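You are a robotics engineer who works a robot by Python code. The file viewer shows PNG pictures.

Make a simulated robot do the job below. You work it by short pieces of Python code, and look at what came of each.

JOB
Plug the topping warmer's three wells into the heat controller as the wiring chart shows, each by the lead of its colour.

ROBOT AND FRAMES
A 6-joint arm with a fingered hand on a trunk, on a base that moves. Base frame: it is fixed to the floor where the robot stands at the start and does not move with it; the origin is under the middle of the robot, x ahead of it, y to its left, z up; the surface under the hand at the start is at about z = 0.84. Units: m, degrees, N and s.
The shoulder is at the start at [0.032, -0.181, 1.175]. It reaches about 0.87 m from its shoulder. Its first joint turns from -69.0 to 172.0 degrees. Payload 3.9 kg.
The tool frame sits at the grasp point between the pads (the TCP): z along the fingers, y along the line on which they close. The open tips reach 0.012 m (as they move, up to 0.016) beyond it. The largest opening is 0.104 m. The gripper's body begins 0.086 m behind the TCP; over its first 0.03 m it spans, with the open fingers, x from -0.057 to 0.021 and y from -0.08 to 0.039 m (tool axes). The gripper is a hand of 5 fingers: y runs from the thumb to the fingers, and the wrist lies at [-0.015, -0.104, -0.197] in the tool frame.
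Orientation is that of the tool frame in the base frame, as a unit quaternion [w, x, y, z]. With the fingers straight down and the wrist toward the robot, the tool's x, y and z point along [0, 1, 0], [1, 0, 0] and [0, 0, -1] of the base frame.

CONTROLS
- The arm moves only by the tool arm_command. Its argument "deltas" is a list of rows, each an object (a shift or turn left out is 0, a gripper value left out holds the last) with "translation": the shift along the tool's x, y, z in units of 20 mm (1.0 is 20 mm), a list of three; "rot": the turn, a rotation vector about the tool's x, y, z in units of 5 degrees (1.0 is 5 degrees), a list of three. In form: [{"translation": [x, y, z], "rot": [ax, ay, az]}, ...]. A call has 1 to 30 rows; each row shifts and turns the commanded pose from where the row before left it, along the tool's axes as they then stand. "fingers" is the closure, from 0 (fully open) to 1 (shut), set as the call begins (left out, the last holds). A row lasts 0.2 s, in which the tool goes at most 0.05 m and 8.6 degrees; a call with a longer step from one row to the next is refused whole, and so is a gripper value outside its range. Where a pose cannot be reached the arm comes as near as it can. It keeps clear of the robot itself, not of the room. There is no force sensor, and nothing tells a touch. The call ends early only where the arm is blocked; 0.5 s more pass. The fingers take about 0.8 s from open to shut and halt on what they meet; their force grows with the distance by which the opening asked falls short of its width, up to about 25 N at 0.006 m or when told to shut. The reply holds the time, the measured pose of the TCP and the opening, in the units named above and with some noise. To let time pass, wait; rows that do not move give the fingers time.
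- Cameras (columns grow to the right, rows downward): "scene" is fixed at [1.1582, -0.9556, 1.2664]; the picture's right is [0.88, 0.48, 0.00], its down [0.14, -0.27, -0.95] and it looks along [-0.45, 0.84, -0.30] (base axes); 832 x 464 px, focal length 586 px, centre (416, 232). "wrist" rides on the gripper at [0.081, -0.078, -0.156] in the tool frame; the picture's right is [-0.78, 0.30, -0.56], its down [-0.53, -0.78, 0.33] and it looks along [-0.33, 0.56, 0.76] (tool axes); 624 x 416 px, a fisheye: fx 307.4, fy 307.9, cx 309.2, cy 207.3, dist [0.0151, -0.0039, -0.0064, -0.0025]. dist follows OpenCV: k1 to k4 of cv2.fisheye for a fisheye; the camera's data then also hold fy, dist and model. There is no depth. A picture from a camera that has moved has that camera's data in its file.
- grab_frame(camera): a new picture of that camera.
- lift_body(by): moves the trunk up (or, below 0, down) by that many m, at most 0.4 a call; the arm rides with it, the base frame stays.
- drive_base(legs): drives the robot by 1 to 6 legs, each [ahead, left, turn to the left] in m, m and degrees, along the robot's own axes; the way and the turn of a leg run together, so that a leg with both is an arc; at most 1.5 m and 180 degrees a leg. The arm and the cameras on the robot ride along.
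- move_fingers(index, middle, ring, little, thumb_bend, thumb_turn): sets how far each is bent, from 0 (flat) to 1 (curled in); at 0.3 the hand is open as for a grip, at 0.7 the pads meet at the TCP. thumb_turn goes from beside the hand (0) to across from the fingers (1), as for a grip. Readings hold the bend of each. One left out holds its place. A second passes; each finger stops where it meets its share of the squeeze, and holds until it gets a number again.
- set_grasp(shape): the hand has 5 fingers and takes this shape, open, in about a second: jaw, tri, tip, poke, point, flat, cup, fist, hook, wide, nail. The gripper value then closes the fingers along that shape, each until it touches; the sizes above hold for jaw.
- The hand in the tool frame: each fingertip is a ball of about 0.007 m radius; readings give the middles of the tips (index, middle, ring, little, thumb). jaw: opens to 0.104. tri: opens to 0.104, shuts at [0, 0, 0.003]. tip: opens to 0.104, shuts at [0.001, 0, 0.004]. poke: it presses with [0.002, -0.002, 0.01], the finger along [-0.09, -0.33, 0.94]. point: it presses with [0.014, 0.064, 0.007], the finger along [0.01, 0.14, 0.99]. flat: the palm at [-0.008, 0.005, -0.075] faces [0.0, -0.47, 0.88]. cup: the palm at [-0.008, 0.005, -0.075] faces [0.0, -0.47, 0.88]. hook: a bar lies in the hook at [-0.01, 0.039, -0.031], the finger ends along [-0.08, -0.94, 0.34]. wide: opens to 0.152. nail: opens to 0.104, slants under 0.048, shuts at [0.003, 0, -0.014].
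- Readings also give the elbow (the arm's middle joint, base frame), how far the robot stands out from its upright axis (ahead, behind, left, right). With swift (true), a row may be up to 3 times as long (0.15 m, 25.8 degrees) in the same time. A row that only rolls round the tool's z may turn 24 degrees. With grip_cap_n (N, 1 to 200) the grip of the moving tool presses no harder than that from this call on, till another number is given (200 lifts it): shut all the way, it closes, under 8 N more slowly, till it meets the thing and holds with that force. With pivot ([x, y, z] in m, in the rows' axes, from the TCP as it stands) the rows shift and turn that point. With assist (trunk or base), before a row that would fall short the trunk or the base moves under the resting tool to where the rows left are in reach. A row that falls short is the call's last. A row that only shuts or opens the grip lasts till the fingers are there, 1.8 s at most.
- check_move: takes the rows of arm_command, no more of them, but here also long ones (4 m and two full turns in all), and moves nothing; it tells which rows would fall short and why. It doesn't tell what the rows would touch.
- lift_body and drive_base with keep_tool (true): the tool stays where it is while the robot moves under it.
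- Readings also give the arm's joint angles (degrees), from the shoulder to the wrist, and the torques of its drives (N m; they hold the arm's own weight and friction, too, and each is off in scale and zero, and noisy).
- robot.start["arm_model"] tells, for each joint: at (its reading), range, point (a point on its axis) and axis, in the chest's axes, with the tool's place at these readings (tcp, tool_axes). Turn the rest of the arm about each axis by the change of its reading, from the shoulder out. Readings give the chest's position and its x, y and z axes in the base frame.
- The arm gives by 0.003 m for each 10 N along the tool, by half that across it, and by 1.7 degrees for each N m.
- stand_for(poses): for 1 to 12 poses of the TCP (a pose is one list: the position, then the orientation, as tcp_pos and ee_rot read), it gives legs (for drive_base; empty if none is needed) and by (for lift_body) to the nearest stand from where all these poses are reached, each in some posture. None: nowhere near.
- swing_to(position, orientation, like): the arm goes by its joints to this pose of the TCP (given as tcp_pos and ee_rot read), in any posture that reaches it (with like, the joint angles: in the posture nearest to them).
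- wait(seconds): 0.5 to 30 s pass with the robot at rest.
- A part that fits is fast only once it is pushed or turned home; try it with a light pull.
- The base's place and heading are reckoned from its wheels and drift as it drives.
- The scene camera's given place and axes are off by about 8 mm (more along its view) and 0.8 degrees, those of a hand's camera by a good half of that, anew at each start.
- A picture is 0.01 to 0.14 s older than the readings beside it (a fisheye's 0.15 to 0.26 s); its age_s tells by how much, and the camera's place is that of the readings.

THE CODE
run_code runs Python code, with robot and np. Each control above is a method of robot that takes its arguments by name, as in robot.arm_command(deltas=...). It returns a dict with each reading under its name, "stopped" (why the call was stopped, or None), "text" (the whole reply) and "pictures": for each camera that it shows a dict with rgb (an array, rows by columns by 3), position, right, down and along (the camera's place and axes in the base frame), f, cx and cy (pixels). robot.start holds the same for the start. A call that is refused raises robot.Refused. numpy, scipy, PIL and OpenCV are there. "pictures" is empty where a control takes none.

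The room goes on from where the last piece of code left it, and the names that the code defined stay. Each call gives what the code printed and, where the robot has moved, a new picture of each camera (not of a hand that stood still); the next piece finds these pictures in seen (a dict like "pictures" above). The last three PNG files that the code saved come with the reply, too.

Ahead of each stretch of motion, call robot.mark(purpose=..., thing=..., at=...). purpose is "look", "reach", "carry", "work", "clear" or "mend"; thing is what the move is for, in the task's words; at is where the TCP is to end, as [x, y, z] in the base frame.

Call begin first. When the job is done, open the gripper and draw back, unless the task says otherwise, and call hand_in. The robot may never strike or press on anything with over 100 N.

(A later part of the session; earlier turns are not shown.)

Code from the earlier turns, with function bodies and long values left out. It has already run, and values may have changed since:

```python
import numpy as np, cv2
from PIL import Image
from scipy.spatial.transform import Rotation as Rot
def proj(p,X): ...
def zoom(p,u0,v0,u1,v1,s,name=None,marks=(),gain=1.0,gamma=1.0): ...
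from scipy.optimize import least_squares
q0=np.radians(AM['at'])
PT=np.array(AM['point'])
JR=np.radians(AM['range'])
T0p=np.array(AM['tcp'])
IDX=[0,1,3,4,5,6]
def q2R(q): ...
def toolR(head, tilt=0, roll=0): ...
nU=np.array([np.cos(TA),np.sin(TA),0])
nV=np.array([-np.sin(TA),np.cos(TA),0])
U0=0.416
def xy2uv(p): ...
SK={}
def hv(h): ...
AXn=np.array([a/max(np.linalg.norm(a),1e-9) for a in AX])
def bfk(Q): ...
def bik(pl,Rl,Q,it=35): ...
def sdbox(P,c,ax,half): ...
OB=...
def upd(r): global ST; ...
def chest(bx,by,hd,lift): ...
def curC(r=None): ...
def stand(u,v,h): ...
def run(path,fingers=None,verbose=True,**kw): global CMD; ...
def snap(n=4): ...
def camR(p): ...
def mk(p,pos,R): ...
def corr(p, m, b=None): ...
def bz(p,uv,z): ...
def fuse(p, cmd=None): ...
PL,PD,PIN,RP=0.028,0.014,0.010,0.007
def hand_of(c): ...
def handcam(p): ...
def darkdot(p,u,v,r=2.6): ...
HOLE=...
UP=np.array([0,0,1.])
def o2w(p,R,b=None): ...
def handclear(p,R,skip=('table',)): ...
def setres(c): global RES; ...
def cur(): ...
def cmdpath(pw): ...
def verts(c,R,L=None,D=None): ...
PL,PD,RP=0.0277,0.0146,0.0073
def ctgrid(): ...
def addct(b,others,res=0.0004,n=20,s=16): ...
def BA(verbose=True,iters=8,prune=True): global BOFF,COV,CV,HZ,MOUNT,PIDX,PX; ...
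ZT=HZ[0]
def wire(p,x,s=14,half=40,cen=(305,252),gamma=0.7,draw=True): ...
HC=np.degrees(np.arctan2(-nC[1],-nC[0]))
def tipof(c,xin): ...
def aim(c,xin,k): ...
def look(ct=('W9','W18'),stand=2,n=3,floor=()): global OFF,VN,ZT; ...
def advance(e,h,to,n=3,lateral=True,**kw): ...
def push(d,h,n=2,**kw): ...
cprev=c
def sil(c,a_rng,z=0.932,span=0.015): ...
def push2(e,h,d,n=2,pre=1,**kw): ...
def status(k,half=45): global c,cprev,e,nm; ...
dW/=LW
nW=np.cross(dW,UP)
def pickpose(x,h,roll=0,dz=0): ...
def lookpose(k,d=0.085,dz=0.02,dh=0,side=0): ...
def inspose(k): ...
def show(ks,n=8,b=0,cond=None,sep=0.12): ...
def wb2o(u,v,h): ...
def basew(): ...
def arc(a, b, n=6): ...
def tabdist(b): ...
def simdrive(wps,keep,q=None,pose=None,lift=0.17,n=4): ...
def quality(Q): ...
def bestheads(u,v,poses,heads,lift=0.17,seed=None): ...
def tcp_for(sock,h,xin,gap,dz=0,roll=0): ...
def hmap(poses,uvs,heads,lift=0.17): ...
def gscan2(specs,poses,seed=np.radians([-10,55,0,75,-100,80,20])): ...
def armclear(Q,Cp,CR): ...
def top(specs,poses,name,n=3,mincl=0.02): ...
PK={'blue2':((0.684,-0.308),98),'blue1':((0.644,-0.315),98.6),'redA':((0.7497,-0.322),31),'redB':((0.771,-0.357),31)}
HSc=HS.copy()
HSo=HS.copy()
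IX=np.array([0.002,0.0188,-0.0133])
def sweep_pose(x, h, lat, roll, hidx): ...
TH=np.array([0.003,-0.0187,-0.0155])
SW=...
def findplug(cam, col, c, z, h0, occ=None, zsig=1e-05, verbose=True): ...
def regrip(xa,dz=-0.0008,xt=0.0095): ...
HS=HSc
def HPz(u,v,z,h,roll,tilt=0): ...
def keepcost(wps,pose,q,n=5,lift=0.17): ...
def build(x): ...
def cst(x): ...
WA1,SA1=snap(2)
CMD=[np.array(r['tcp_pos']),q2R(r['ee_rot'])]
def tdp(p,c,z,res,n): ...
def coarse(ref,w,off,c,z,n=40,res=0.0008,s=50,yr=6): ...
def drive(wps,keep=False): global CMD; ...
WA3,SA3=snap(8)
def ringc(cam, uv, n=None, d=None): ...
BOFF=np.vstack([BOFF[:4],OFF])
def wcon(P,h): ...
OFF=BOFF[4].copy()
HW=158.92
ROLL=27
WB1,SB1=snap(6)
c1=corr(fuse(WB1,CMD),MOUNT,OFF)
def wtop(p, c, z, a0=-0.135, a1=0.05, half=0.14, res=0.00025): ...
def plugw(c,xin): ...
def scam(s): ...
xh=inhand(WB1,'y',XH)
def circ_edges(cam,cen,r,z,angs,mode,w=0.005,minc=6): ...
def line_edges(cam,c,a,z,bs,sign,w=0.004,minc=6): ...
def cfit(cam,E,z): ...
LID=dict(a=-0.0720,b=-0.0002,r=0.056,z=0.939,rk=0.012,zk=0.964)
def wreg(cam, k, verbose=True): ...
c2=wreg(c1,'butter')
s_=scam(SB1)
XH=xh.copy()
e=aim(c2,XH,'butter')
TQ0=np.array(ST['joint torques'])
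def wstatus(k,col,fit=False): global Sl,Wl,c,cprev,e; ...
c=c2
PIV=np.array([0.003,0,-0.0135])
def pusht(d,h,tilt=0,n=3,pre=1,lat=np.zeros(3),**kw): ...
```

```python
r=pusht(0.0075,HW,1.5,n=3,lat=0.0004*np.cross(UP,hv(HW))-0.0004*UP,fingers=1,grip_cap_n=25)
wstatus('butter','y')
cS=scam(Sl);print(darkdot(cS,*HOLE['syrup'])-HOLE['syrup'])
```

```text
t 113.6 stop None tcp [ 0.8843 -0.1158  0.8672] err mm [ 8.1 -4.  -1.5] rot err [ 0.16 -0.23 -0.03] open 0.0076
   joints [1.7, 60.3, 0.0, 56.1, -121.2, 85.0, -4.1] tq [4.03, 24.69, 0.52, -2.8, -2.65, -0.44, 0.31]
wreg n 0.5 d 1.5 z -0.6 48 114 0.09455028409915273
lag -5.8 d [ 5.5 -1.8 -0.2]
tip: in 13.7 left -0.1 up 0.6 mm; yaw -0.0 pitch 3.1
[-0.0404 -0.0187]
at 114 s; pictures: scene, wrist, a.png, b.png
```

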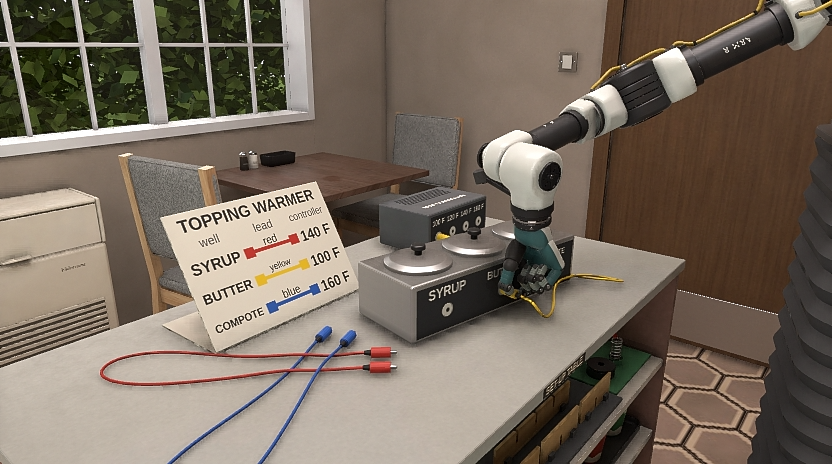

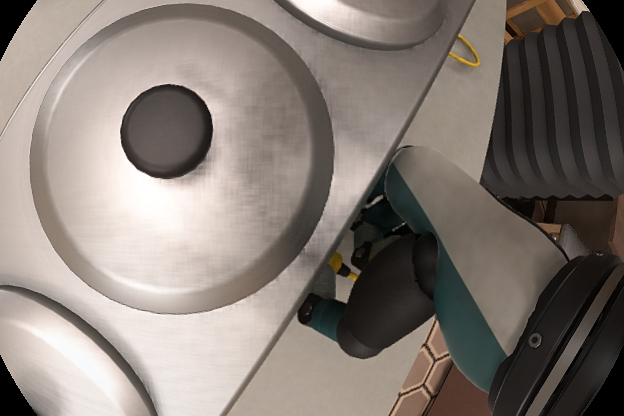

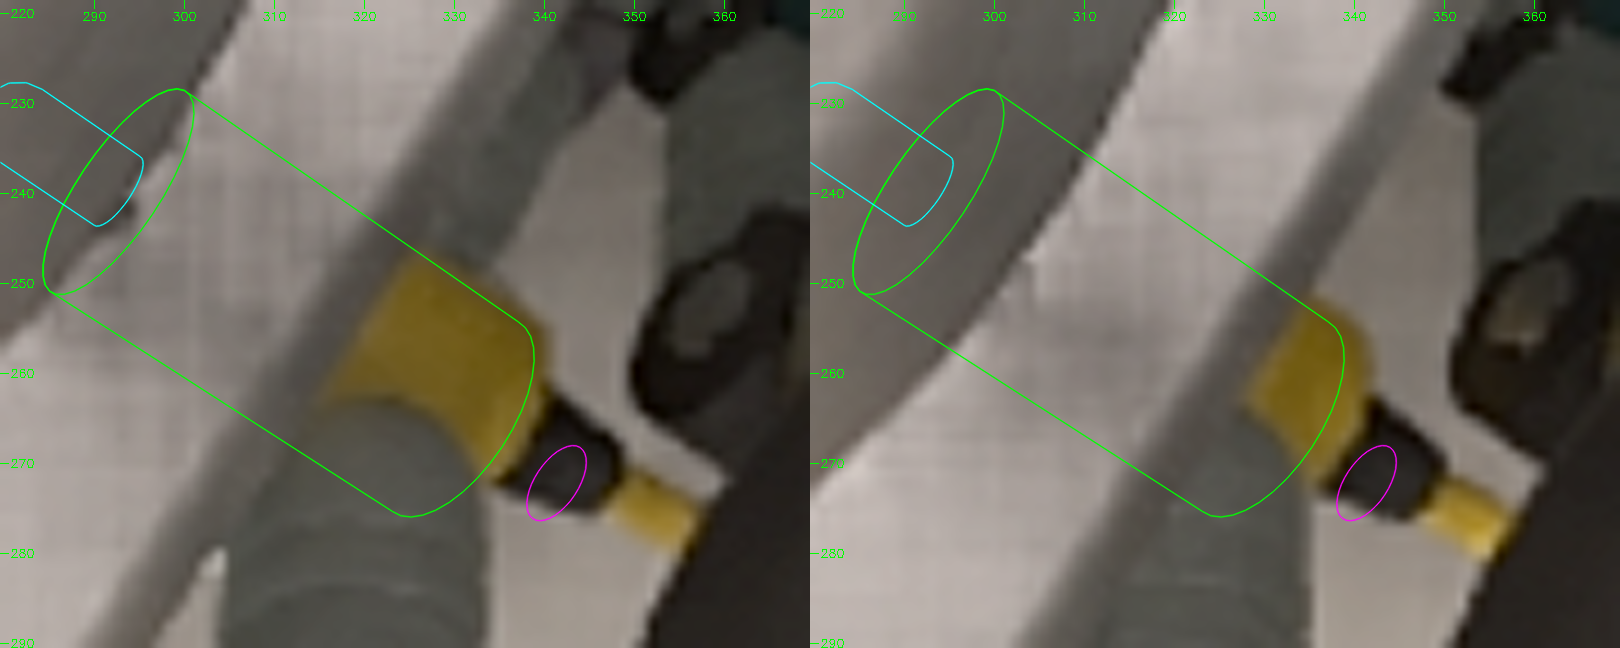

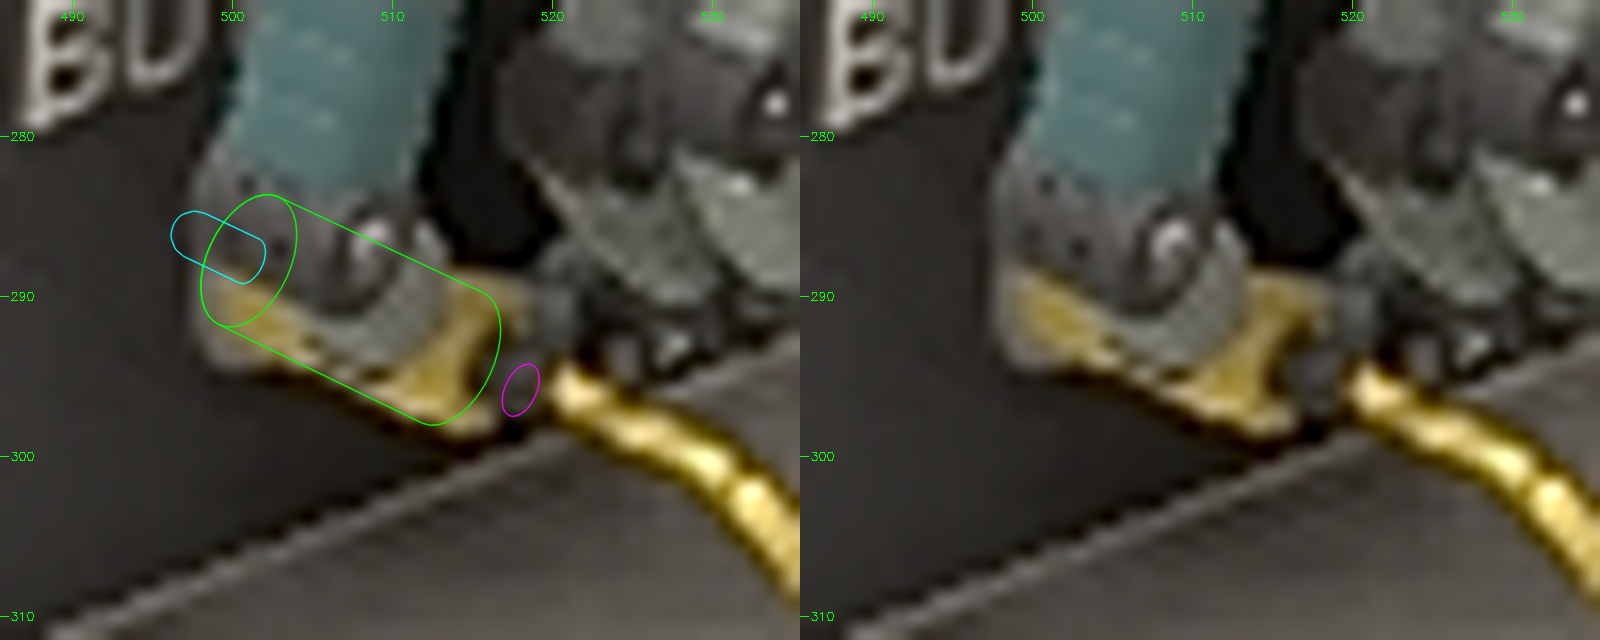

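```python
robot.mark(purpose='work',thing='light pull on the yellow plug in BUTTER',at=(cur()[0]-0.011*hv(HW)).round(3).tolist())
r=pusht(-0.0115,HW,0,n=3,pre=0,fingers=1,grip_cap_n=10)
wstatus('butter','y');print('tq',np.array(ST['joint torques'])-TQ0)
```

```text
t 115.3 stop None tcp [ 0.8863 -0.1157  0.8679] err mm [-0.8 -0.2 -0.8] rot err [0.2  0.02 0.03] open 0.0079
   joints [1.6, 60.1, 0.0, 57.7, -121.9, 85.7, -2.7] tq [7.17, 15.72, 0.51, 2.98, 0.83, 0.19, 0.09]
wreg n -2.0 d 1.9 z 0.1 48 111 0.07287441371338528
lag 2.7 d [-2.3  1.6  0.6]
tip: in 10.7 left -0.5 up 1.6 mm; yaw 0.0 pitch 3.5
tq [ 0.47 -0.34 -0.26  0.07  0.2  -0.06 -0.02]
at 115 s; pictures: scene, wrist, a.png, b.png
```

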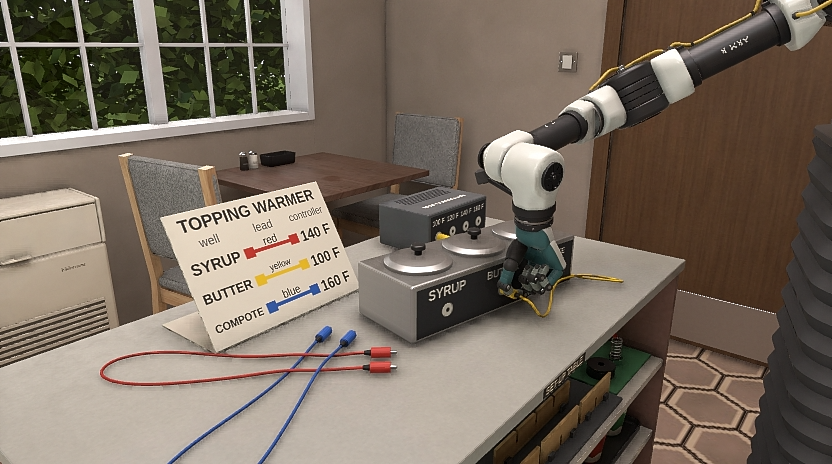

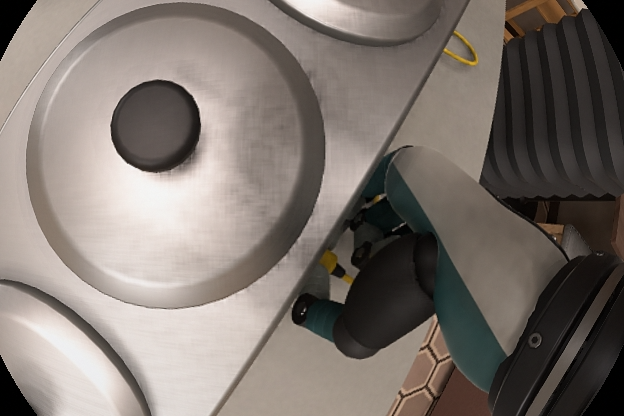

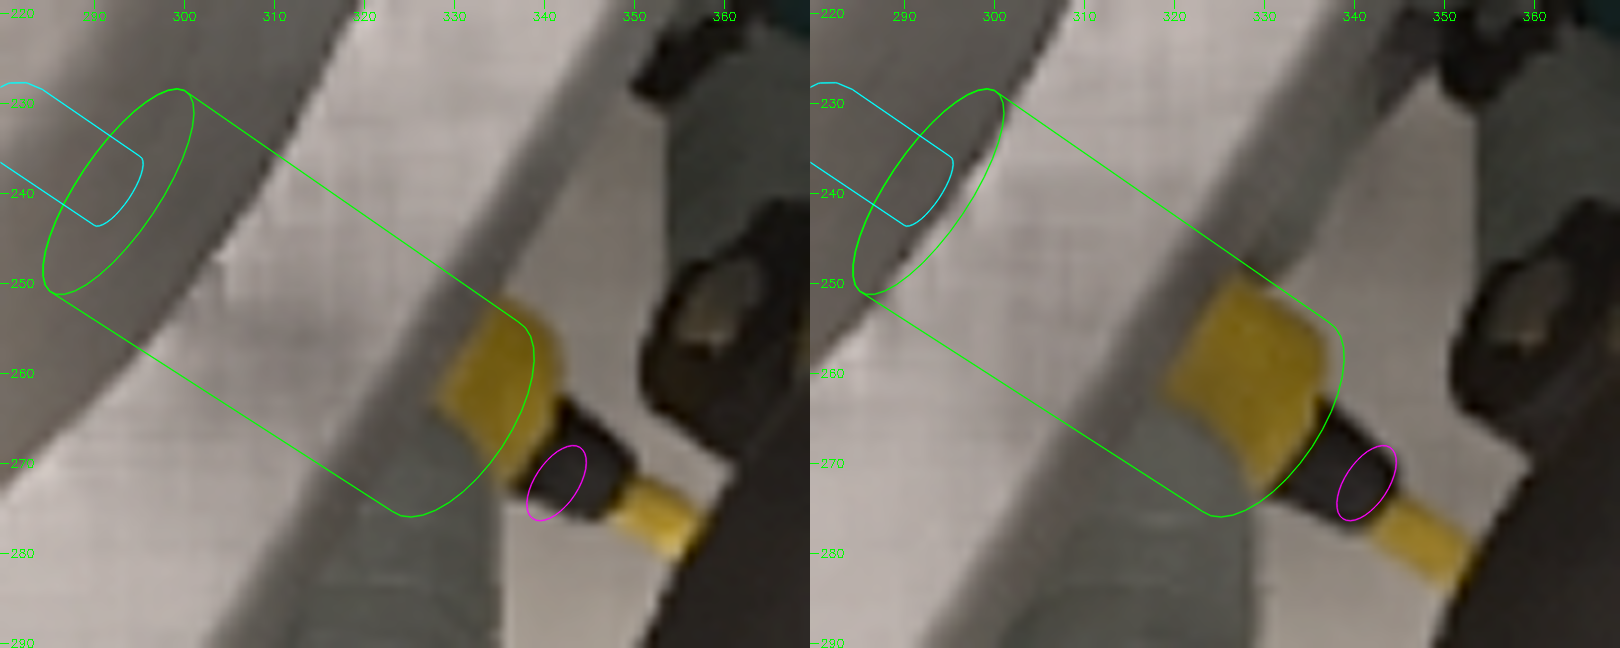

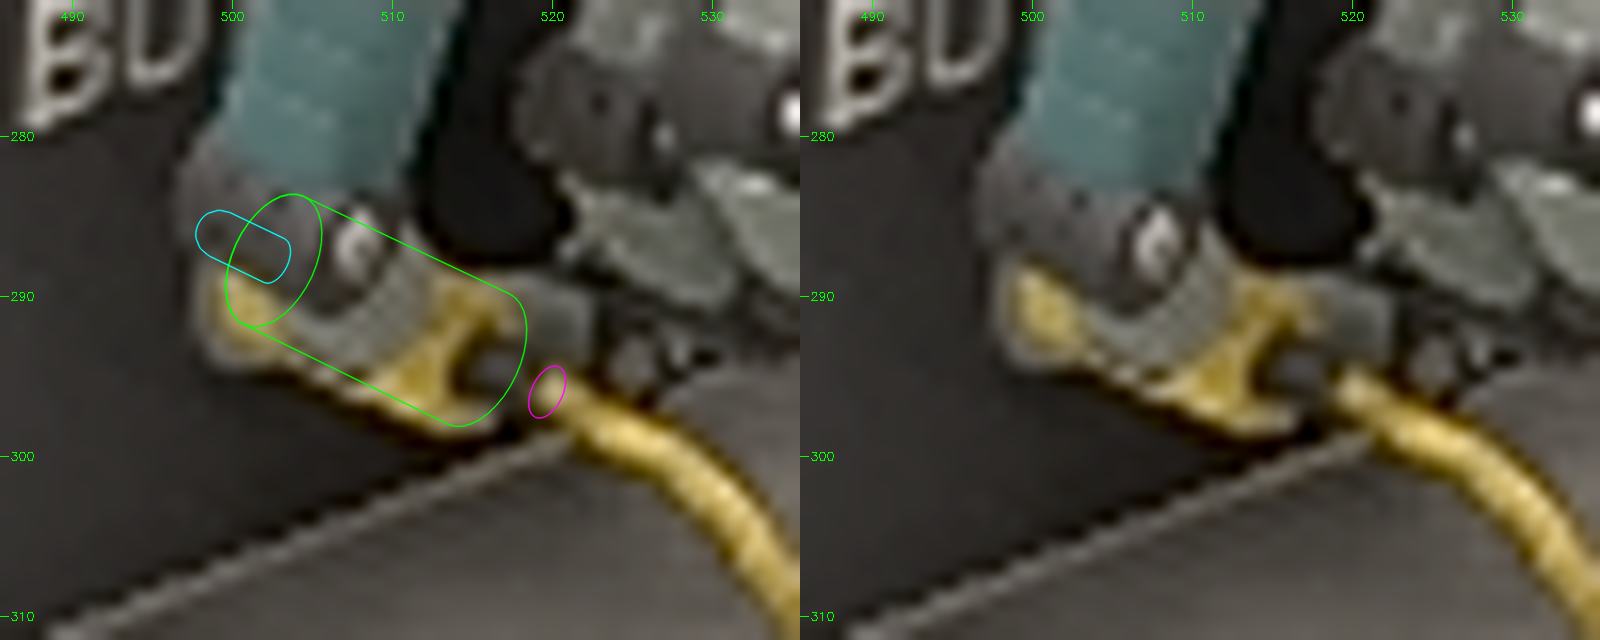

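```python
cS=scam(Sl)
PP={}
for k,(xy,h) in PK.items():
    x=findplug(cS,k[0],xy,ZT+PD/2,h,verbose=False);PP[k]=x;print(k,x[:4].round(4),xy2uv(x[:3]).round(3))
def pickp(x,h=None,tilt=0,roll=0,dz=0,xt=0.0095):
    h=x[3] if h is None else h;R=toolR(h,tilt,roll);pv=np.array([x[0],x[1],ZT+0.0068+dz])-(xt-0.003)*hv(h)
    return pv-R@PIV,R
def insp(k,gap,tilt=0,roll=0,xt=0.0095):
    h=HC if k[0]=='1' else HW;R=toolR(h,tilt,roll);pv=SK[k]-(gap+PIN+PL/2+xt-0.003)*hv(h)
    return pv-R@PIV,R
specs=[]
for u in np.arange(-0.4,1.25,0.05):
    for v in np.arange(-1.2,0.9,0.05):
        g=np.hypot(max(-u,u-0.597,0),max(-0.585-v,v-0.535,0))
        if 0.328<g<0.55 and (u>0.5 or v<-0.6):
            for h in range(-180,180,6): specs.append((u,v,h,0.17))
print(len(specs))
import time;t0=time.time()
for k in('blue2','blue1','redA','redB'):
    for tl in(0,12):
        ps=pickp(PP[k],tilt=tl);print('  hand',handclear(*ps));top(specs,[ps,(ps[0]+0.06*UP,ps[1])],'%s tilt %d'%(k,tl),n=4,mincl=0.0)
print(time.time()-t0)
```

```text
blue2 [  0.6846  -0.3108   0.8482 100.6478] [ 0.317 -0.168]
blue1 [  0.6447  -0.3174   0.8482 101.3175] [ 0.279 -0.183]
redA [ 0.7488 -0.3216  0.8482 28.2837] [ 0.382 -0.166]
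redB [ 0.7693 -0.3559  0.8482 27.4482] [ 0.409 -0.195]
16860
  hand (np.float64(0.037469258362784454), 'warmer', 10)
blue2 tilt 0
  hand (np.float64(0.04468684904410095), 'warmer', 9)
blue2 tilt 12
   u0.20 v-0.95 h150 l0.17 [16. 17.] cl 0.056 [ -32.   78.   53. -123.   59.  -57.]
   u0.40 v-0.95 h168 l0.17 [ 7. 17.] cl 0.056 [ -29.   76.   46. -120.   68.  -50.]
  hand (np.float64(0.00477506566354562), 'chart', 19)
blue1 tilt 0
   u-0.35 v-0.65 h96 l0.17 [20. 23.] cl 0.011 [ -21.   75.   57. -130.   45. -108.]
   u0.20 v-0.95 h156 l0.17 [ 9. 14.] cl 0.011 [ -33.   78.   47. -114.   67.  -68.]
   u-0.25 v-0.80 h120 l0.17 [ 6. 13.] cl 0.011 [ -46.   81.   45. -105.   38.  -97.]
  hand (np.float64(0.01840796554975979), 'chart', 18)
blue1 tilt 12
   u-0.35 v-0.65 h90 l0.17 [19. 23.] cl 0.021 [ -12.   69.   57. -132.   38. -111.]
   u0.20 v-0.95 h150 l0.17 [19. 20.] cl 0.021 [ -27.   77.   58. -129.   66.  -53.]
   u-0.10 v-0.90 h126 l0.17 [13. 22.] cl 0.021 [ -24.   75.   51. -129.   48.  -78.]
   u-0.25 v-0.80 h114 l0.17 [12. 18.] cl 0.021 [ -37.   79.   50. -117.   33.  -88.]
  hand (np.float64(0.01778241201589234), 'warmer', 17)
redA tilt 0
   u0.95 v-0.05 h-120 l0.17 [22. 22.] cl 0.002 [-15.  63.  60. -66.  68.  75.]
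   u0.95 v0.10 h-102 l0.17 [14. 16.] cl 0.001 [-24.  67.  55. -50.  59.  76.]
  hand (np.float64(0.024081913592901055), 'warmer', 2)
redA tilt 12
   u0.95 v-0.10 h-114 l0.17 [14. 13.] cl 0.005 [-35.  70.  55. -45.  72.  69.]
   u0.95 v-0.25 h-126 l0.17 [ 8. 14.] cl 0.008 [-31.  69.  50. -53.  81.  60.]
   u0.95 v0.05 h-96 l0.17 [6. 8.] cl 0.005 [-49.  73.  53. -22.  64.  68.]
  hand (np.float64(0.0355125767275866), 'lid0', 19)
redB tilt 0
   u0.95 v-0.15 h-132 l0.17 [29. 29.] cl 0.001 [ -6.  57.  65. -80.  76.  77.]
   u0.95 v0.00 h-114 l0.17 [27. 23.] cl 0.000 [-16.  63.  64. -67.  62.  84.]
   u0.95 v-0.40 h-144 l0.17 [13. 18.] cl 0.001 [-19.  66.  53. -66.  83.  49.]
   u0.95 v0.15 h-96 l0.17 [13. 18.] cl 0.000 [-19.  65.  53. -54.  56.  84.]
  hand (np.float64(0.041918967655960655), 'lid0', 19)
redB tilt 12
   u0.95 v-0.20 h-126 l0.17 [21. 19.] cl 0.004 [-22.  66.  60. -63.  78.  74.]
   u0.95 v-0.05 h-114 l0.17 [18. 21.] cl 0.003 [-16.  63.  57. -65.  75.  84.]
   u0.95 v-0.35 h-132 l0.17 [13. 12.] cl 0.010 [-38.  72.  55. -49.  79.  55.]
   u0.95 v0.10 h-90 l0.17 [7. 8.] cl 0.003 [-47.  73.  54. -21.  60.  74.]
11.136615514755249
at 115 s; pictures: none, as the robot has not moved
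```

```python
print(PT.round(3));print(np.round(AXn,3));print(np.degrees(q0).round(1),T0p.round(3))
def armpts(q,C):
    _,_,J,P=bfk(q[None]);a=J[0,3:,:].T/0.2;return P[0]@C[1].T+C[0],a@C[1].T
def drawarm(s,off=None,sc=3,box=(400,0,832,340)):
    st=s['st'];C=o2w(*curC(st),off);P,a=armpts(np.radians(st['joint angles']),C);cam=scam(s);o=zoom(s,*box,sc)
    W=P[4]-0.062*a[4]
    def circ(X,r,col):
        u=proj(cam,X);z=(X-cam['position'])@cam['along'];cv2.circle(o,tuple(((u-box[:2]+0.5)*sc).astype(int)),int(r*586/z*sc),col,1,cv2.LINE_AA)
    for X,r in((P[1],.055),(P[2],.055),(P[3],.055),((P[3]+W)/2,.042),(W,.047),(P[4],.047),(P[5],0.005)): circ(X,r,(0,255,0))
    hp,hR=o2w(np.array(st['tcp_pos']),q2R(st['ee_rot']),off)
    for h_ in HS: circ(hp+hR@h_[:3],h_[3],(255,0,255))
    return o
Image.fromarray(drawarm(Sl,sc=4,box=(450,60,700,320))).save('a.png');Image.fromarray(drawarm(SA3,sc=4,box=(500,0,760,270))).save('b.png');Image.fromarray(drawarm(SA1,BOFF[2],sc=4,box=(320,30,620,230))).save('c.png')
```

```text
[[ 0.038 -0.11   0.001]
 [ 0.038 -0.18   0.001]
 [ 0.096 -0.155 -0.076]
 [ 0.254 -0.096 -0.237]
 [ 0.319 -0.102 -0.159]
 [ 0.404 -0.068  0.036]
 [ 0.441 -0.068 -0.005]]
[[-0.    -1.     0.001]
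 [-0.799 -0.001 -0.601]
 [ 0.     0.     0.   ]
 [ 0.153 -0.967 -0.202]
 [ 0.383 -0.131  0.915]
 [ 0.109  0.989  0.096]
 [ 0.667 -0.002 -0.745]]
[ 36.8 -14.7   0.  121.2 163.7 115.2 171.6] [ 0.525 -0.053 -0.152]
at 115 s; pictures: a.png, b.png, c.png
```

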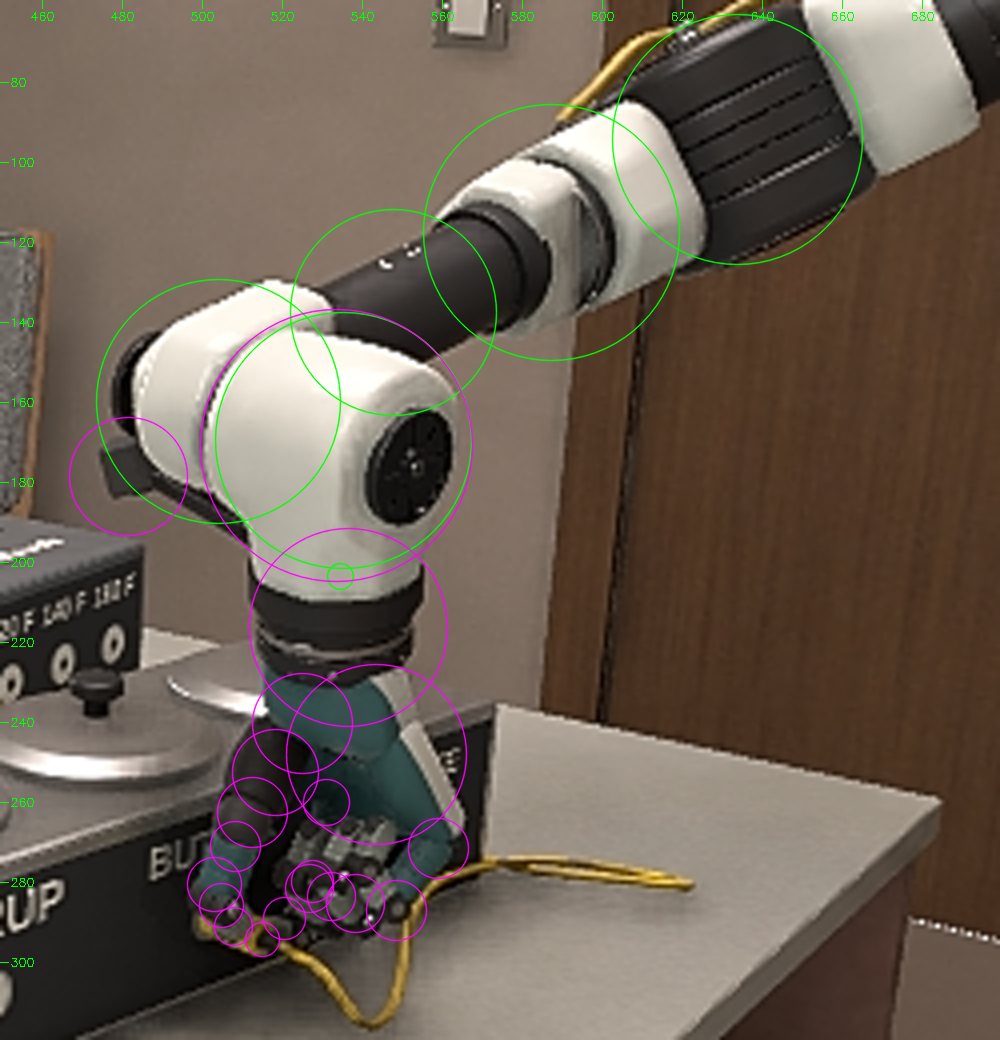

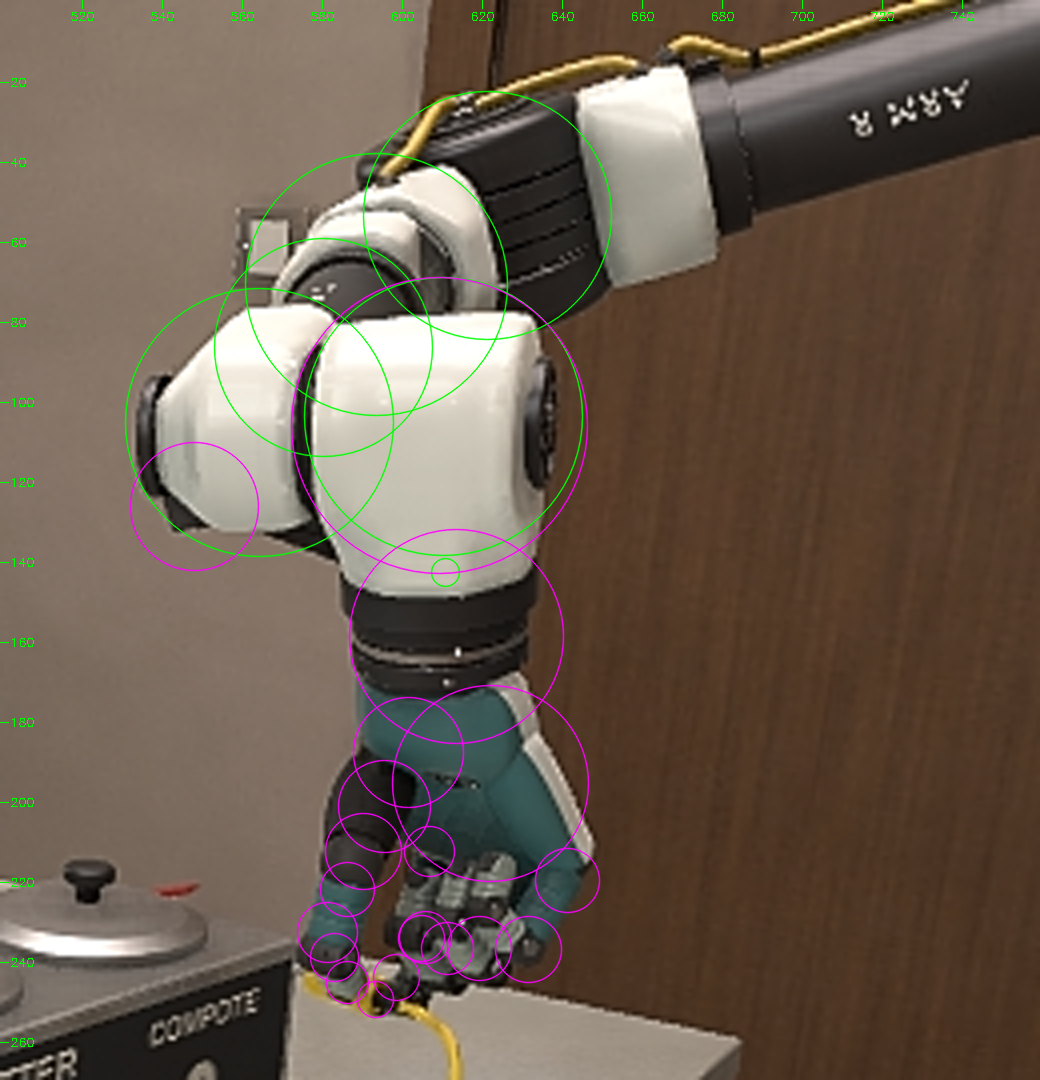

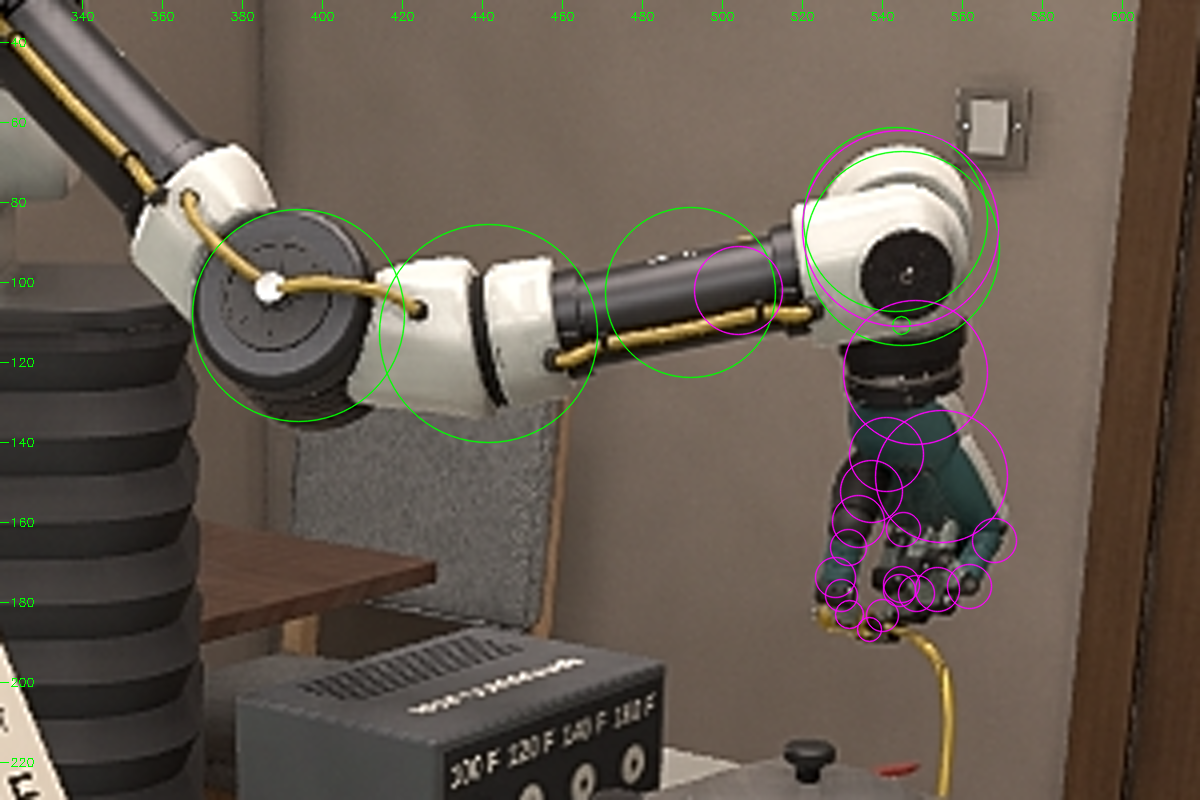

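```python
def armpp(Q,Cp,CR):
    _,_,J,P=bfk(Q);a6=J[:,3:,4]/0.2
    W=P[:,4]-0.058*a6
    P=np.concatenate([P,W[:,None]],1);P=np.einsum('nij,nkj->nki',CR,P)+Cp[:,None];s=np.linspace(0,1,7)[None,:,None]
    seg=lambda i,j:P[:,i:i+1]*(1-s)+P[:,j:j+1]*s
    return np.concatenate([seg(1,2),seg(2,3),seg(3,6),seg(6,4)],1),np.r_[[0.048]*5,[0.058]*5,[0.048]*4,[0.044,0.034,0.032,0.032,0.034,0.04,0.04],[0.041]*3,[0.042]*4]
def armclear(Q,Cp,CR):
    pts,rad=armpp(Q,Cp,CR);return np.min([(sdbox(pts,*o)-rad).min(1) for o in OB.values()],0)
def armwho(q,C):
    pts,rad=armpp(q[None],C[0][None],C[1][None]);d={k:(sdbox(pts,*o)-rad)[0] for k,o in OB.items()};k=min(d,key=lambda k:d[k].min());return k,int(d[k].argmin()),round(d[k].min(),3)
HS[18,3]=0.043;HS[19]=[0.085,-0.083,-0.163,0.018];HS[17,3]=0.034
def top2(specs,poses,name,n=4,mincl=0.004,seed=None):
    M,QQ,CL=gscan2(specs,poses) if seed is None else gscan2(specs,poses,seed);sc=np.where(CL.min(1)>mincl,M.min(1),-99);out=[];S_=np.array(specs);print(name,'hand %.3f %s %d'%min(handclear(*p) for p in poses))
    for i in np.argsort(-sc)[:1500]:
        if sc[i]<3 or len(out)>=n:break
        if any(np.linalg.norm(S_[i,:2]-s[:2])<0.22 and abs(S_[i,2]-s[2])<30 for s in out):continue
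        out.append(S_[i]);print('   u%.2f v%.2f h%.0f l%.2f'%specs[i],M[i].round(),armwho(QQ[i,0],chest(*stand(*specs[i][:3]),specs[i][3])),np.degrees(QQ[i,0][IDX]).round())
specs=[]
for u in np.r_[np.arange(-0.335,0.9,0.07),0.93,1.0,1.07]:
    for v in np.r_[-1.06,-0.99,np.arange(-0.92,0.9,0.07)]:
        g=np.hypot(max(-u,u-0.597,0),max(-0.585-v,v-0.535,0))
        if 0.328<g<0.5 and (u>0.5 or v<-0.2):
            for h in range(-180,180,6):
                for l in(0.17,0.06,-0.05): specs.append((u,v,h,l))
print(len(specs))
for k in('blue2','blue1','redA','redB'):
    for tl in(-8,0,12):
        ps=pickp(PP[k],PP[k][3]+(1 if k[0]=='r' else -1)*1.5,tilt=tl);top2(specs,[ps,(ps[0]+0.06*UP,ps[1])],'%s tilt %d'%(k,tl),n=3)
```

```text
24660
blue2 tilt -8 hand 0.031 warmer 10
   u-0.34 v-0.22 h36 l-0.05 [19. 26.] ('chart', 27, np.float64(0.041)) [ -28.  128.  101. -117.   33.  -99.]
   u-0.34 v-0.50 h66 l-0.05 [19. 23.] ('chart', 27, np.float64(0.041)) [  21.   69.   89. -145.   85. -129.]
   u0.16 v-0.92 h138 l0.06 [18. 15.] ('chart', 27, np.float64(0.041)) [   8.   70.   51. -146.   91.  -88.]
blue2 tilt 0 hand 0.038 warmer 10
   u-0.34 v-0.57 h90 l0.17 [23. 22.] ('chart', 27, np.float64(0.049)) [ -11.   64.   52. -141.   43. -114.]
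   u-0.34 v-0.43 h54 l-0.05 [20. 24.] ('chart', 27, np.float64(0.049)) [  24.   62.   94. -144.   81. -133.]
   u-0.27 v-0.78 h96 l-0.05 [21. 17.] ('chart', 27, np.float64(0.049)) [  25.   74.   58. -143.   75. -121.]
blue2 tilt 12 hand 0.046 warmer 9
   u-0.34 v-0.29 h42 l0.06 [28. 32.] ('chart', 27, np.float64(0.058)) [   5.   56.   84. -134.   52. -144.]
   u-0.34 v-0.57 h66 l-0.05 [25. 28.] ('chart', 27, np.float64(0.058)) [  26.   64.   80. -139.   70. -126.]
   u-0.27 v-0.78 h90 l-0.05 [21. 23.] ('chart', 27, np.float64(0.058)) [  29.   69.   62. -143.   68. -118.]
blue1 tilt -8 hand 0.002 chart 19
   u-0.34 v-0.29 h42 l-0.05 [20. 21.] ('chart', 27, np.float64(0.006)) [ -26.  127.  108. -121.   41.  -88.]
   u-0.34 v-0.57 h72 l-0.05 [18. 21.] ('chart', 27, np.float64(0.006)) [  20.   70.   90. -146.   88. -124.]
   u0.16 v-0.92 h138 l0.06 [16. 15.] ('chart', 27, np.float64(0.006)) [   9.   67.   57. -148.   96.  -84.]
blue1 tilt 0 hand 0.013 chart 19
   u-0.34 v-0.43 h54 l-0.05 [24. 21.] ('chart', 27, np.float64(0.014)) [  17.   68.  103. -140.   81. -125.]
   u-0.34 v-0.64 h96 l0.17 [21. 21.] ('chart', 27, np.float64(0.014)) [ -12.   64.   52. -143.   46. -108.]
   u-0.27 v-0.85 h102 l-0.05 [17. 17.] ('chart', 27, np.float64(0.014)) [  30.   72.   52. -147.   76. -122.]
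blue1 tilt 12 hand 0.023 chart 18
   u-0.34 v-0.29 h30 l-0.05 [26. 27.] ('chart', 27, np.float64(0.024)) [  25.   51.  103. -136.   76. -146.]
   u-0.34 v-0.64 h72 l-0.05 [23. 26.] ('chart', 27, np.float64(0.024)) [  25.   65.   82. -141.   72. -120.]
   u-0.34 v-0.36 h60 l0.17 [19. 20.] ('chart', 27, np.float64(0.024)) [ -18.   60.   79. -145.   34. -117.]
redA tilt -8 hand 0.012 warmer 6
   u0.93 v0.20 h-114 l0.06 [28. 32.] ('knob0', 19, np.float64(0.004)) [ 24.  48.  53. -99.  74.  90.]
   u-0.34 v-0.29 h78 l0.17 [19. 17.] ('knob0', 27, np.float64(0.037)) [  -9.   64.   44. -140.   78.  -77.]
   u1.00 v-0.50 h-156 l-0.05 [ 9. 12.] ('knob0', 21, np.float64(0.008)) [-57. 105.  37.  -6.  95.  16.]
redA tilt 0 hand 0.022 warmer 6
   u0.93 v0.13 h-120 l0.06 [28. 27.] ('knob1', 13, np.float64(0.006)) [  26.   46.   53. -101.   84.   91.]
   u0.93 v-0.15 h-132 l0.17 [27. 26.] ('knob0', 19, np.float64(0.01)) [ -2.  51.  52. -84.  78.  64.]
   u-0.34 v-0.22 h66 l0.17 [16. 22.] ('lid0', 27, np.float64(0.045)) [  -9.   62.   58. -148.   76.  -72.]
redA tilt 12 hand 0.025 warmer 2
   u0.93 v0.13 h-108 l0.06 [21. 20.] ('lid0', 19, np.float64(0.014)) [ 13.  59.  46. -82.  86.  93.]
   u0.93 v-0.15 h-126 l0.17 [17. 22.] ('lid0', 21, np.float64(0.013)) [ -1.  53.  42. -84.  87.  67.]
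   u-0.34 v-0.22 h66 l0.17 [16. 16.] ('lid0', 27, np.float64(0.051)) [ -20.   65.   67. -148.   67.  -54.]
redB tilt -8 hand 0.031 warmer 17
   u-0.34 v-0.36 h72 l0.06 [16. 16.] ('chart', 6, np.float64(0.031)) [  11.   68.   51. -148.   95.  -85.]
   u0.93 v-0.64 h-168 l-0.05 [14. 12.] ('knob0', 21, np.float64(0.022)) [-50. 104.  42. -18.  96.  12.]
   u1.00 v-0.36 h-132 l0.17 [10.  5.] ('knob0', 21, np.float64(0.005)) [-21.  60.  35. -56.  78.  31.]
redB tilt 0 hand 0.039 lid0 19
   u0.93 v-0.15 h-138 l0.17 [30. 31.] ('knob0', 19, np.float64(0.008)) [  7.  43.  55. -98.  82.  71.]
   u0.93 v0.20 h-108 l0.06 [25. 29.] ('knob0', 18, np.float64(0.004)) [ 23.  51.  50. -96.  77.  96.]
   u-0.34 v-0.22 h66 l0.17 [19. 20.] ('lid0', 27, np.float64(0.054)) [  -9.   63.   51. -145.   71.  -76.]
redB tilt 12 hand 0.046 lid0 19
   u0.93 v-0.15 h-126 l0.17 [26. 25.] ('lid0', 21, np.float64(0.014)) [ -4.  51.  51. -84.  83.  75.]
   u0.93 v0.13 h-108 l0.06 [25. 23.] ('knob0', 17, np.float64(0.009)) [ 15.  56.  50. -86.  85.  98.]
   u-0.34 v-0.36 h78 l0.17 [19. 19.] ('warmer', 27, np.float64(0.065)) [ -13.   64.   51. -145.   66.  -58.]
at 115 s; pictures: none, as the robot has not moved
```

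```python
def gscan3(specs,poses,seed,sign=1,j4=12):
    st=[chest(*stand(u,v,h),l) for u,v,h,l in specs];Cp=np.array([c[0] for c in st]);CR=np.array([c[1] for c in st])
    M=np.full((len(specs),len(poses)),-99.);QQ=np.zeros((len(specs),len(poses),7));CL=np.zeros((len(specs),len(poses)))
    for j,(p,R) in enumerate(poses):
        w=p+R@np.array([-0.015,-0.104,-0.197]);wl=np.einsum('nji,nj->ni',CR,w-Cp)-PT[1]
        ii=np.where((np.linalg.norm(wl,axis=1)<0.68)&(wl[:,0]>-0.15)&(wl[:,1]<0.4))[0]
        if len(ii)==0: continue
        Q,e=bik(np.einsum('nji,nj->ni',CR[ii],p-Cp[ii]),CR[ii].transpose(0,2,1)@R,np.tile(np.radians(seed),(len(ii),1)) if j==0 else np.where((M[ii,0]>-50)[:,None],QQ[ii,0],np.radians(seed)),35)
        m=np.degrees(np.minimum(Q-JR[:,0],JR[:,1]-Q));m[:,2]=999;m[:,3]=np.minimum(np.degrees(Q[:,3])-j4,144-np.degrees(Q[:,3]))
        sv=np.linalg.svd(bfk(Q)[2],compute_uv=False)[:,-1]
        M[ii,j]=np.where((e<5e-4)&(Q[:,5]*sign>0),np.minimum(m.min(1),sv*600),-99);QQ[ii,j]=Q;CL[ii,j]=armclear(Q,Cp[ii],CR[ii])
    return M,QQ,CL
def top3(specs,poses,name,n=3,mincl=0.008,seed=(-10,55,0,75,-100,80,20),sign=1,sep=0.2):
    M,QQ,CL=gscan3(specs,poses,seed,sign);sc=np.where(CL.min(1)>mincl,M.min(1),-99);out=[];S_=np.array(specs);print(name,'hand %.3f %s %d'%min(handclear(*p) for p in poses))
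    for i in np.argsort(-sc)[:1500]:
        if sc[i]<3 or len(out)>=n:break
        if any(np.linalg.norm(S_[i,:2]-s[:2])<sep and abs(S_[i,2]-s[2])<30 for s in out):continue
        out.append(S_[i]);w_=armwho(QQ[i,0],chest(*stand(*specs[i][:3]),specs[i][3]));print('   u%.3f v%.2f h%.0f l%.2f'%specs[i],M[i].round(),w_[0],w_[1],float(w_[2]),np.degrees(QQ[i,0][IDX]).round())
fs=[(u,v,h,l) for u in(0.915,) for v in np.arange(-0.7,0.45,0.05) for h in range(-220,-60,4) for l in(0.17,0.11,0.05,0,-0.06,-0.12,-0.2)]
for k in('blue2','blue1'):
    for tl in(0,12):
        ps=pickp(PP[k],99.5,tilt=tl)
        top3(fs,[ps,(ps[0]+0.05*UP,ps[1])],'%s tilt %d +'%(k,tl))
        top3(fs,[ps,(ps[0]+0.05*UP,ps[1])],'%s tilt %d -'%(k,tl),seed=(-10,55,0,75,80,-80,-160),sign=-1)
```

```text
blue2 tilt 0 + hand 0.038 warmer 10
   u0.915 v-0.20 h-116 l0.17 [17. 19.] chart 21 0.03 [  -9.   60.   37. -100.   98.    2.]
   u0.915 v-0.40 h-128 l0.17 [17. 17.] chart 24 0.049 [ -10.   62.   29. -106.   96.  -18.]
   u0.915 v0.05 h-96 l0.11 [12. 13.] chart 21 0.021 [  2.  64.  27. -94. 103.  13.]
blue2 tilt 0 - hand 0.038 warmer 10
   u0.915 v-0.15 h-136 l-0.12 [19. 18.] chart 27 0.05 [ -15.  125.   93.  145.  -89. -149.]
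   u0.915 v0.00 h-96 l0.17 [16. 17.] chart 27 0.05 [  -8.   61.   49.   93.  -96. -148.]
   u0.915 v-0.65 h-168 l-0.12 [17. 14.] chart 21 0.045 [-40. 127.  55. 132. -95. 155.]
blue2 tilt 12 + hand 0.045 warmer 9
   u0.915 v-0.40 h-128 l0.17 [19. 20.] chart 21 0.05 [ -12.   62.   37. -114.   96.   -4.]
   u0.915 v-0.20 h-112 l0.17 [17. 20.] chart 21 0.034 [ -14.   61.   40. -103.   98.   13.]
   u0.915 v-0.70 h-168 l-0.12 [20. 15.] chart 27 0.059 [-43. 119.  34. -63.  95. -39.]
blue2 tilt 12 - hand 0.045 warmer 9
   u0.915 v-0.30 h-148 l-0.12 [19. 18.] chart 27 0.059 [ -18.  128.   99.  133.  -90. -148.]
   u0.915 v-0.05 h-124 l-0.12 [21. 16.] chart 27 0.059 [ -18.  124.   90.  143.  -92. -135.]
   u0.915 v0.00 h-92 l0.17 [15. 17.] chart 27 0.059 [  -9.   60.   47.   87. -100. -141.]
blue1 tilt 0 + hand 0.013 chart 19
   u0.915 v-0.40 h-128 l0.11 [13. 10.] chart 24 0.014 [  -6.   68.   28. -106.  102.  -19.]
   u0.915 v-0.60 h-148 l-0.06 [10.  7.] chart 27 0.014 [-53. 102.  25. -53. 100. -43.]
   u0.915 v-0.40 h-168 l-0.20 [5. 3.] chart 21 0.012 [-24. 142.  61. -37. 105. -16.]
blue1 tilt 0 - hand 0.013 chart 19
   u0.915 v-0.10 h-128 l-0.12 [16. 15.] chart 27 0.014 [ -21.  124.   80.  148.  -93. -152.]
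   u0.915 v-0.60 h-164 l-0.12 [15. 13.] chart 21 0.011 [-44. 130.  52. 138. -96. 157.]
   u0.915 v-0.30 h-144 l-0.12 [11. 12.] chart 27 0.014 [ -17.  121.   85.  136.  -96. -161.]
blue1 tilt 12 + hand 0.023 chart 18
   u0.915 v-0.30 h-108 l0.17 [13. 13.] chart 21 0.015 [-26.  63.  25. -92.  91.  -4.]
   u0.915 v-0.60 h-152 l-0.06 [18. 12.] chart 27 0.023 [-45. 107.  39. -65.  94. -26.]
   u0.915 v-0.40 h-152 l-0.12 [15.  8.] chart 21 0.01 [-26. 119.  66. -60. 100.   1.]
blue1 tilt 12 - hand 0.023 chart 18
   u0.915 v-0.15 h-132 l-0.12 [18. 16.] chart 27 0.023 [ -24.  129.   84.  143.  -92. -146.]
   u0.915 v-0.35 h-148 l-0.12 [16. 15.] chart 27 0.023 [ -21.  126.   89.  130.  -93. -156.]
   u0.915 v-0.15 h-100 l0.17 [15. 14.] chart 27 0.023 [ -18.   62.   49.   88.  -96. -151.]
at 115 s; pictures: none, as the robot has not moved
```

```python
print('TH',TH,'IX',IX,'SW',SW); print('HSo',HSo.round(3).tolist()); print('HSc',HSc[:11].round(3).tolist())
def uvdown(cam,u0,u1,v0,v1,z=None,res=0.0006):
    z=ZT+0.002 if z is None else z;Vv,Uu=np.meshgrid(np.arange(v0,v1,res),np.arange(u0,u1,res));P=(Uu+U0)[...,None]*nU+Vv[...,None]*nV+z*UP
    uv=proj(cam,P).astype(np.float32);o=np.ascontiguousarray(cv2.remap(cam['rgb'],uv[...,0],uv[...,1],cv2.INTER_CUBIC))
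    for u in np.arange(np.ceil(u0*20)/20,u1,0.05): r=int((u-u0)/res);cv2.line(o,(0,r),(10,r),(0,255,0),1);cv2.putText(o,'%.2f'%u,(12,r+4),0,0.4,(0,255,0),1)
    for v in np.arange(np.ceil(v0*20)/20,v1,0.05): r=int((v-v0)/res);cv2.line(o,(r,0),(r,10),(0,255,0),1);cv2.putText(o,'%.2f'%v,(r-16,22),0,0.4,(0,255,0),1)
    return o
Image.fromarray(uvdown(scam(Sl),0,0.62,-0.62,0.2)).save('a.png')
print([xy2uv(OB['chart'][0]+OB['chart'][1].T@(np.array(s_)*OB['chart'][2]) if 0 else OB['chart'][0]+OB['chart'][1]@(np.array(s_)*OB['chart'][2])).round(3) for s_ in[(0,1,1),(0,-1,1),(0,1,-1),(0,-1,-1)]],OB['chart'][1])
```

```text
TH [ 0.003  -0.0187 -0.0155] IX [ 0.002   0.0188 -0.0133] SW [(0.011, 21, 0.02), (0.0115, 20, 0.011), (0.0103, 14.5, 0.0082), (0.006, 9, 0.0078), (0, 4, 0.0078), (-0.005, 1, 0.0075), (-0.0075, 0, 0.0063)]
HSo [[0.003, -0.02, -0.014, 0.008], [0.003, -0.034, -0.021, 0.009], [0.002, -0.045, -0.028, 0.011], [0.0, -0.044, -0.045, 0.01], [0.0, -0.04, -0.06, 0.014], [0.0, -0.034, -0.078, 0.017], [0.0, -0.03, -0.1, 0.02], [0.004, 0.019, -0.013, 0.007], [0.005, 0.028, -0.024, 0.009], [0.008, 0.039, -0.042, 0.009], [0.013, 0.03, -0.075, 0.01], [-0.009, 0.008, -0.04, 0.01], [-0.009, 0.026, -0.04, 0.01], [-0.027, 0.015, -0.042, 0.012], [-0.045, 0.015, -0.046, 0.012], [-0.046, 0.025, -0.075, 0.012], [-0.018, 0.0, -0.1, 0.036], [-0.015, -0.05, -0.14, 0.038], [-0.015, -0.104, -0.197, 0.05], [0.085, -0.085, -0.165, 0.024]]
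HSc [[0.003, -0.014, -0.014, 0.008], [0.003, -0.028, -0.021, 0.009], [0.002, -0.04, -0.028, 0.011], [0.0, -0.04, -0.045, 0.01], [0.0, -0.038, -0.06, 0.014], [0.0, -0.034, -0.078, 0.017], [0.0, -0.03, -0.1, 0.02], [0.004, 0.011, -0.013, 0.007], [0.005, 0.022, -0.024, 0.009], [0.008, 0.036, -0.042, 0.009], [0.013, 0.03, -0.075, 0.01]]
[array([ 0.12 , -0.025]), array([ 0.126, -0.32 ]), array([ 0.194, -0.023]), array([ 0.2  , -0.319])] [[ 0.9207  0.18   -0.3443]
 [-0.1686  0.983   0.063 ]
 [ 0.3502  0.      0.9367]]
at 115 s; pictures: a.png
```

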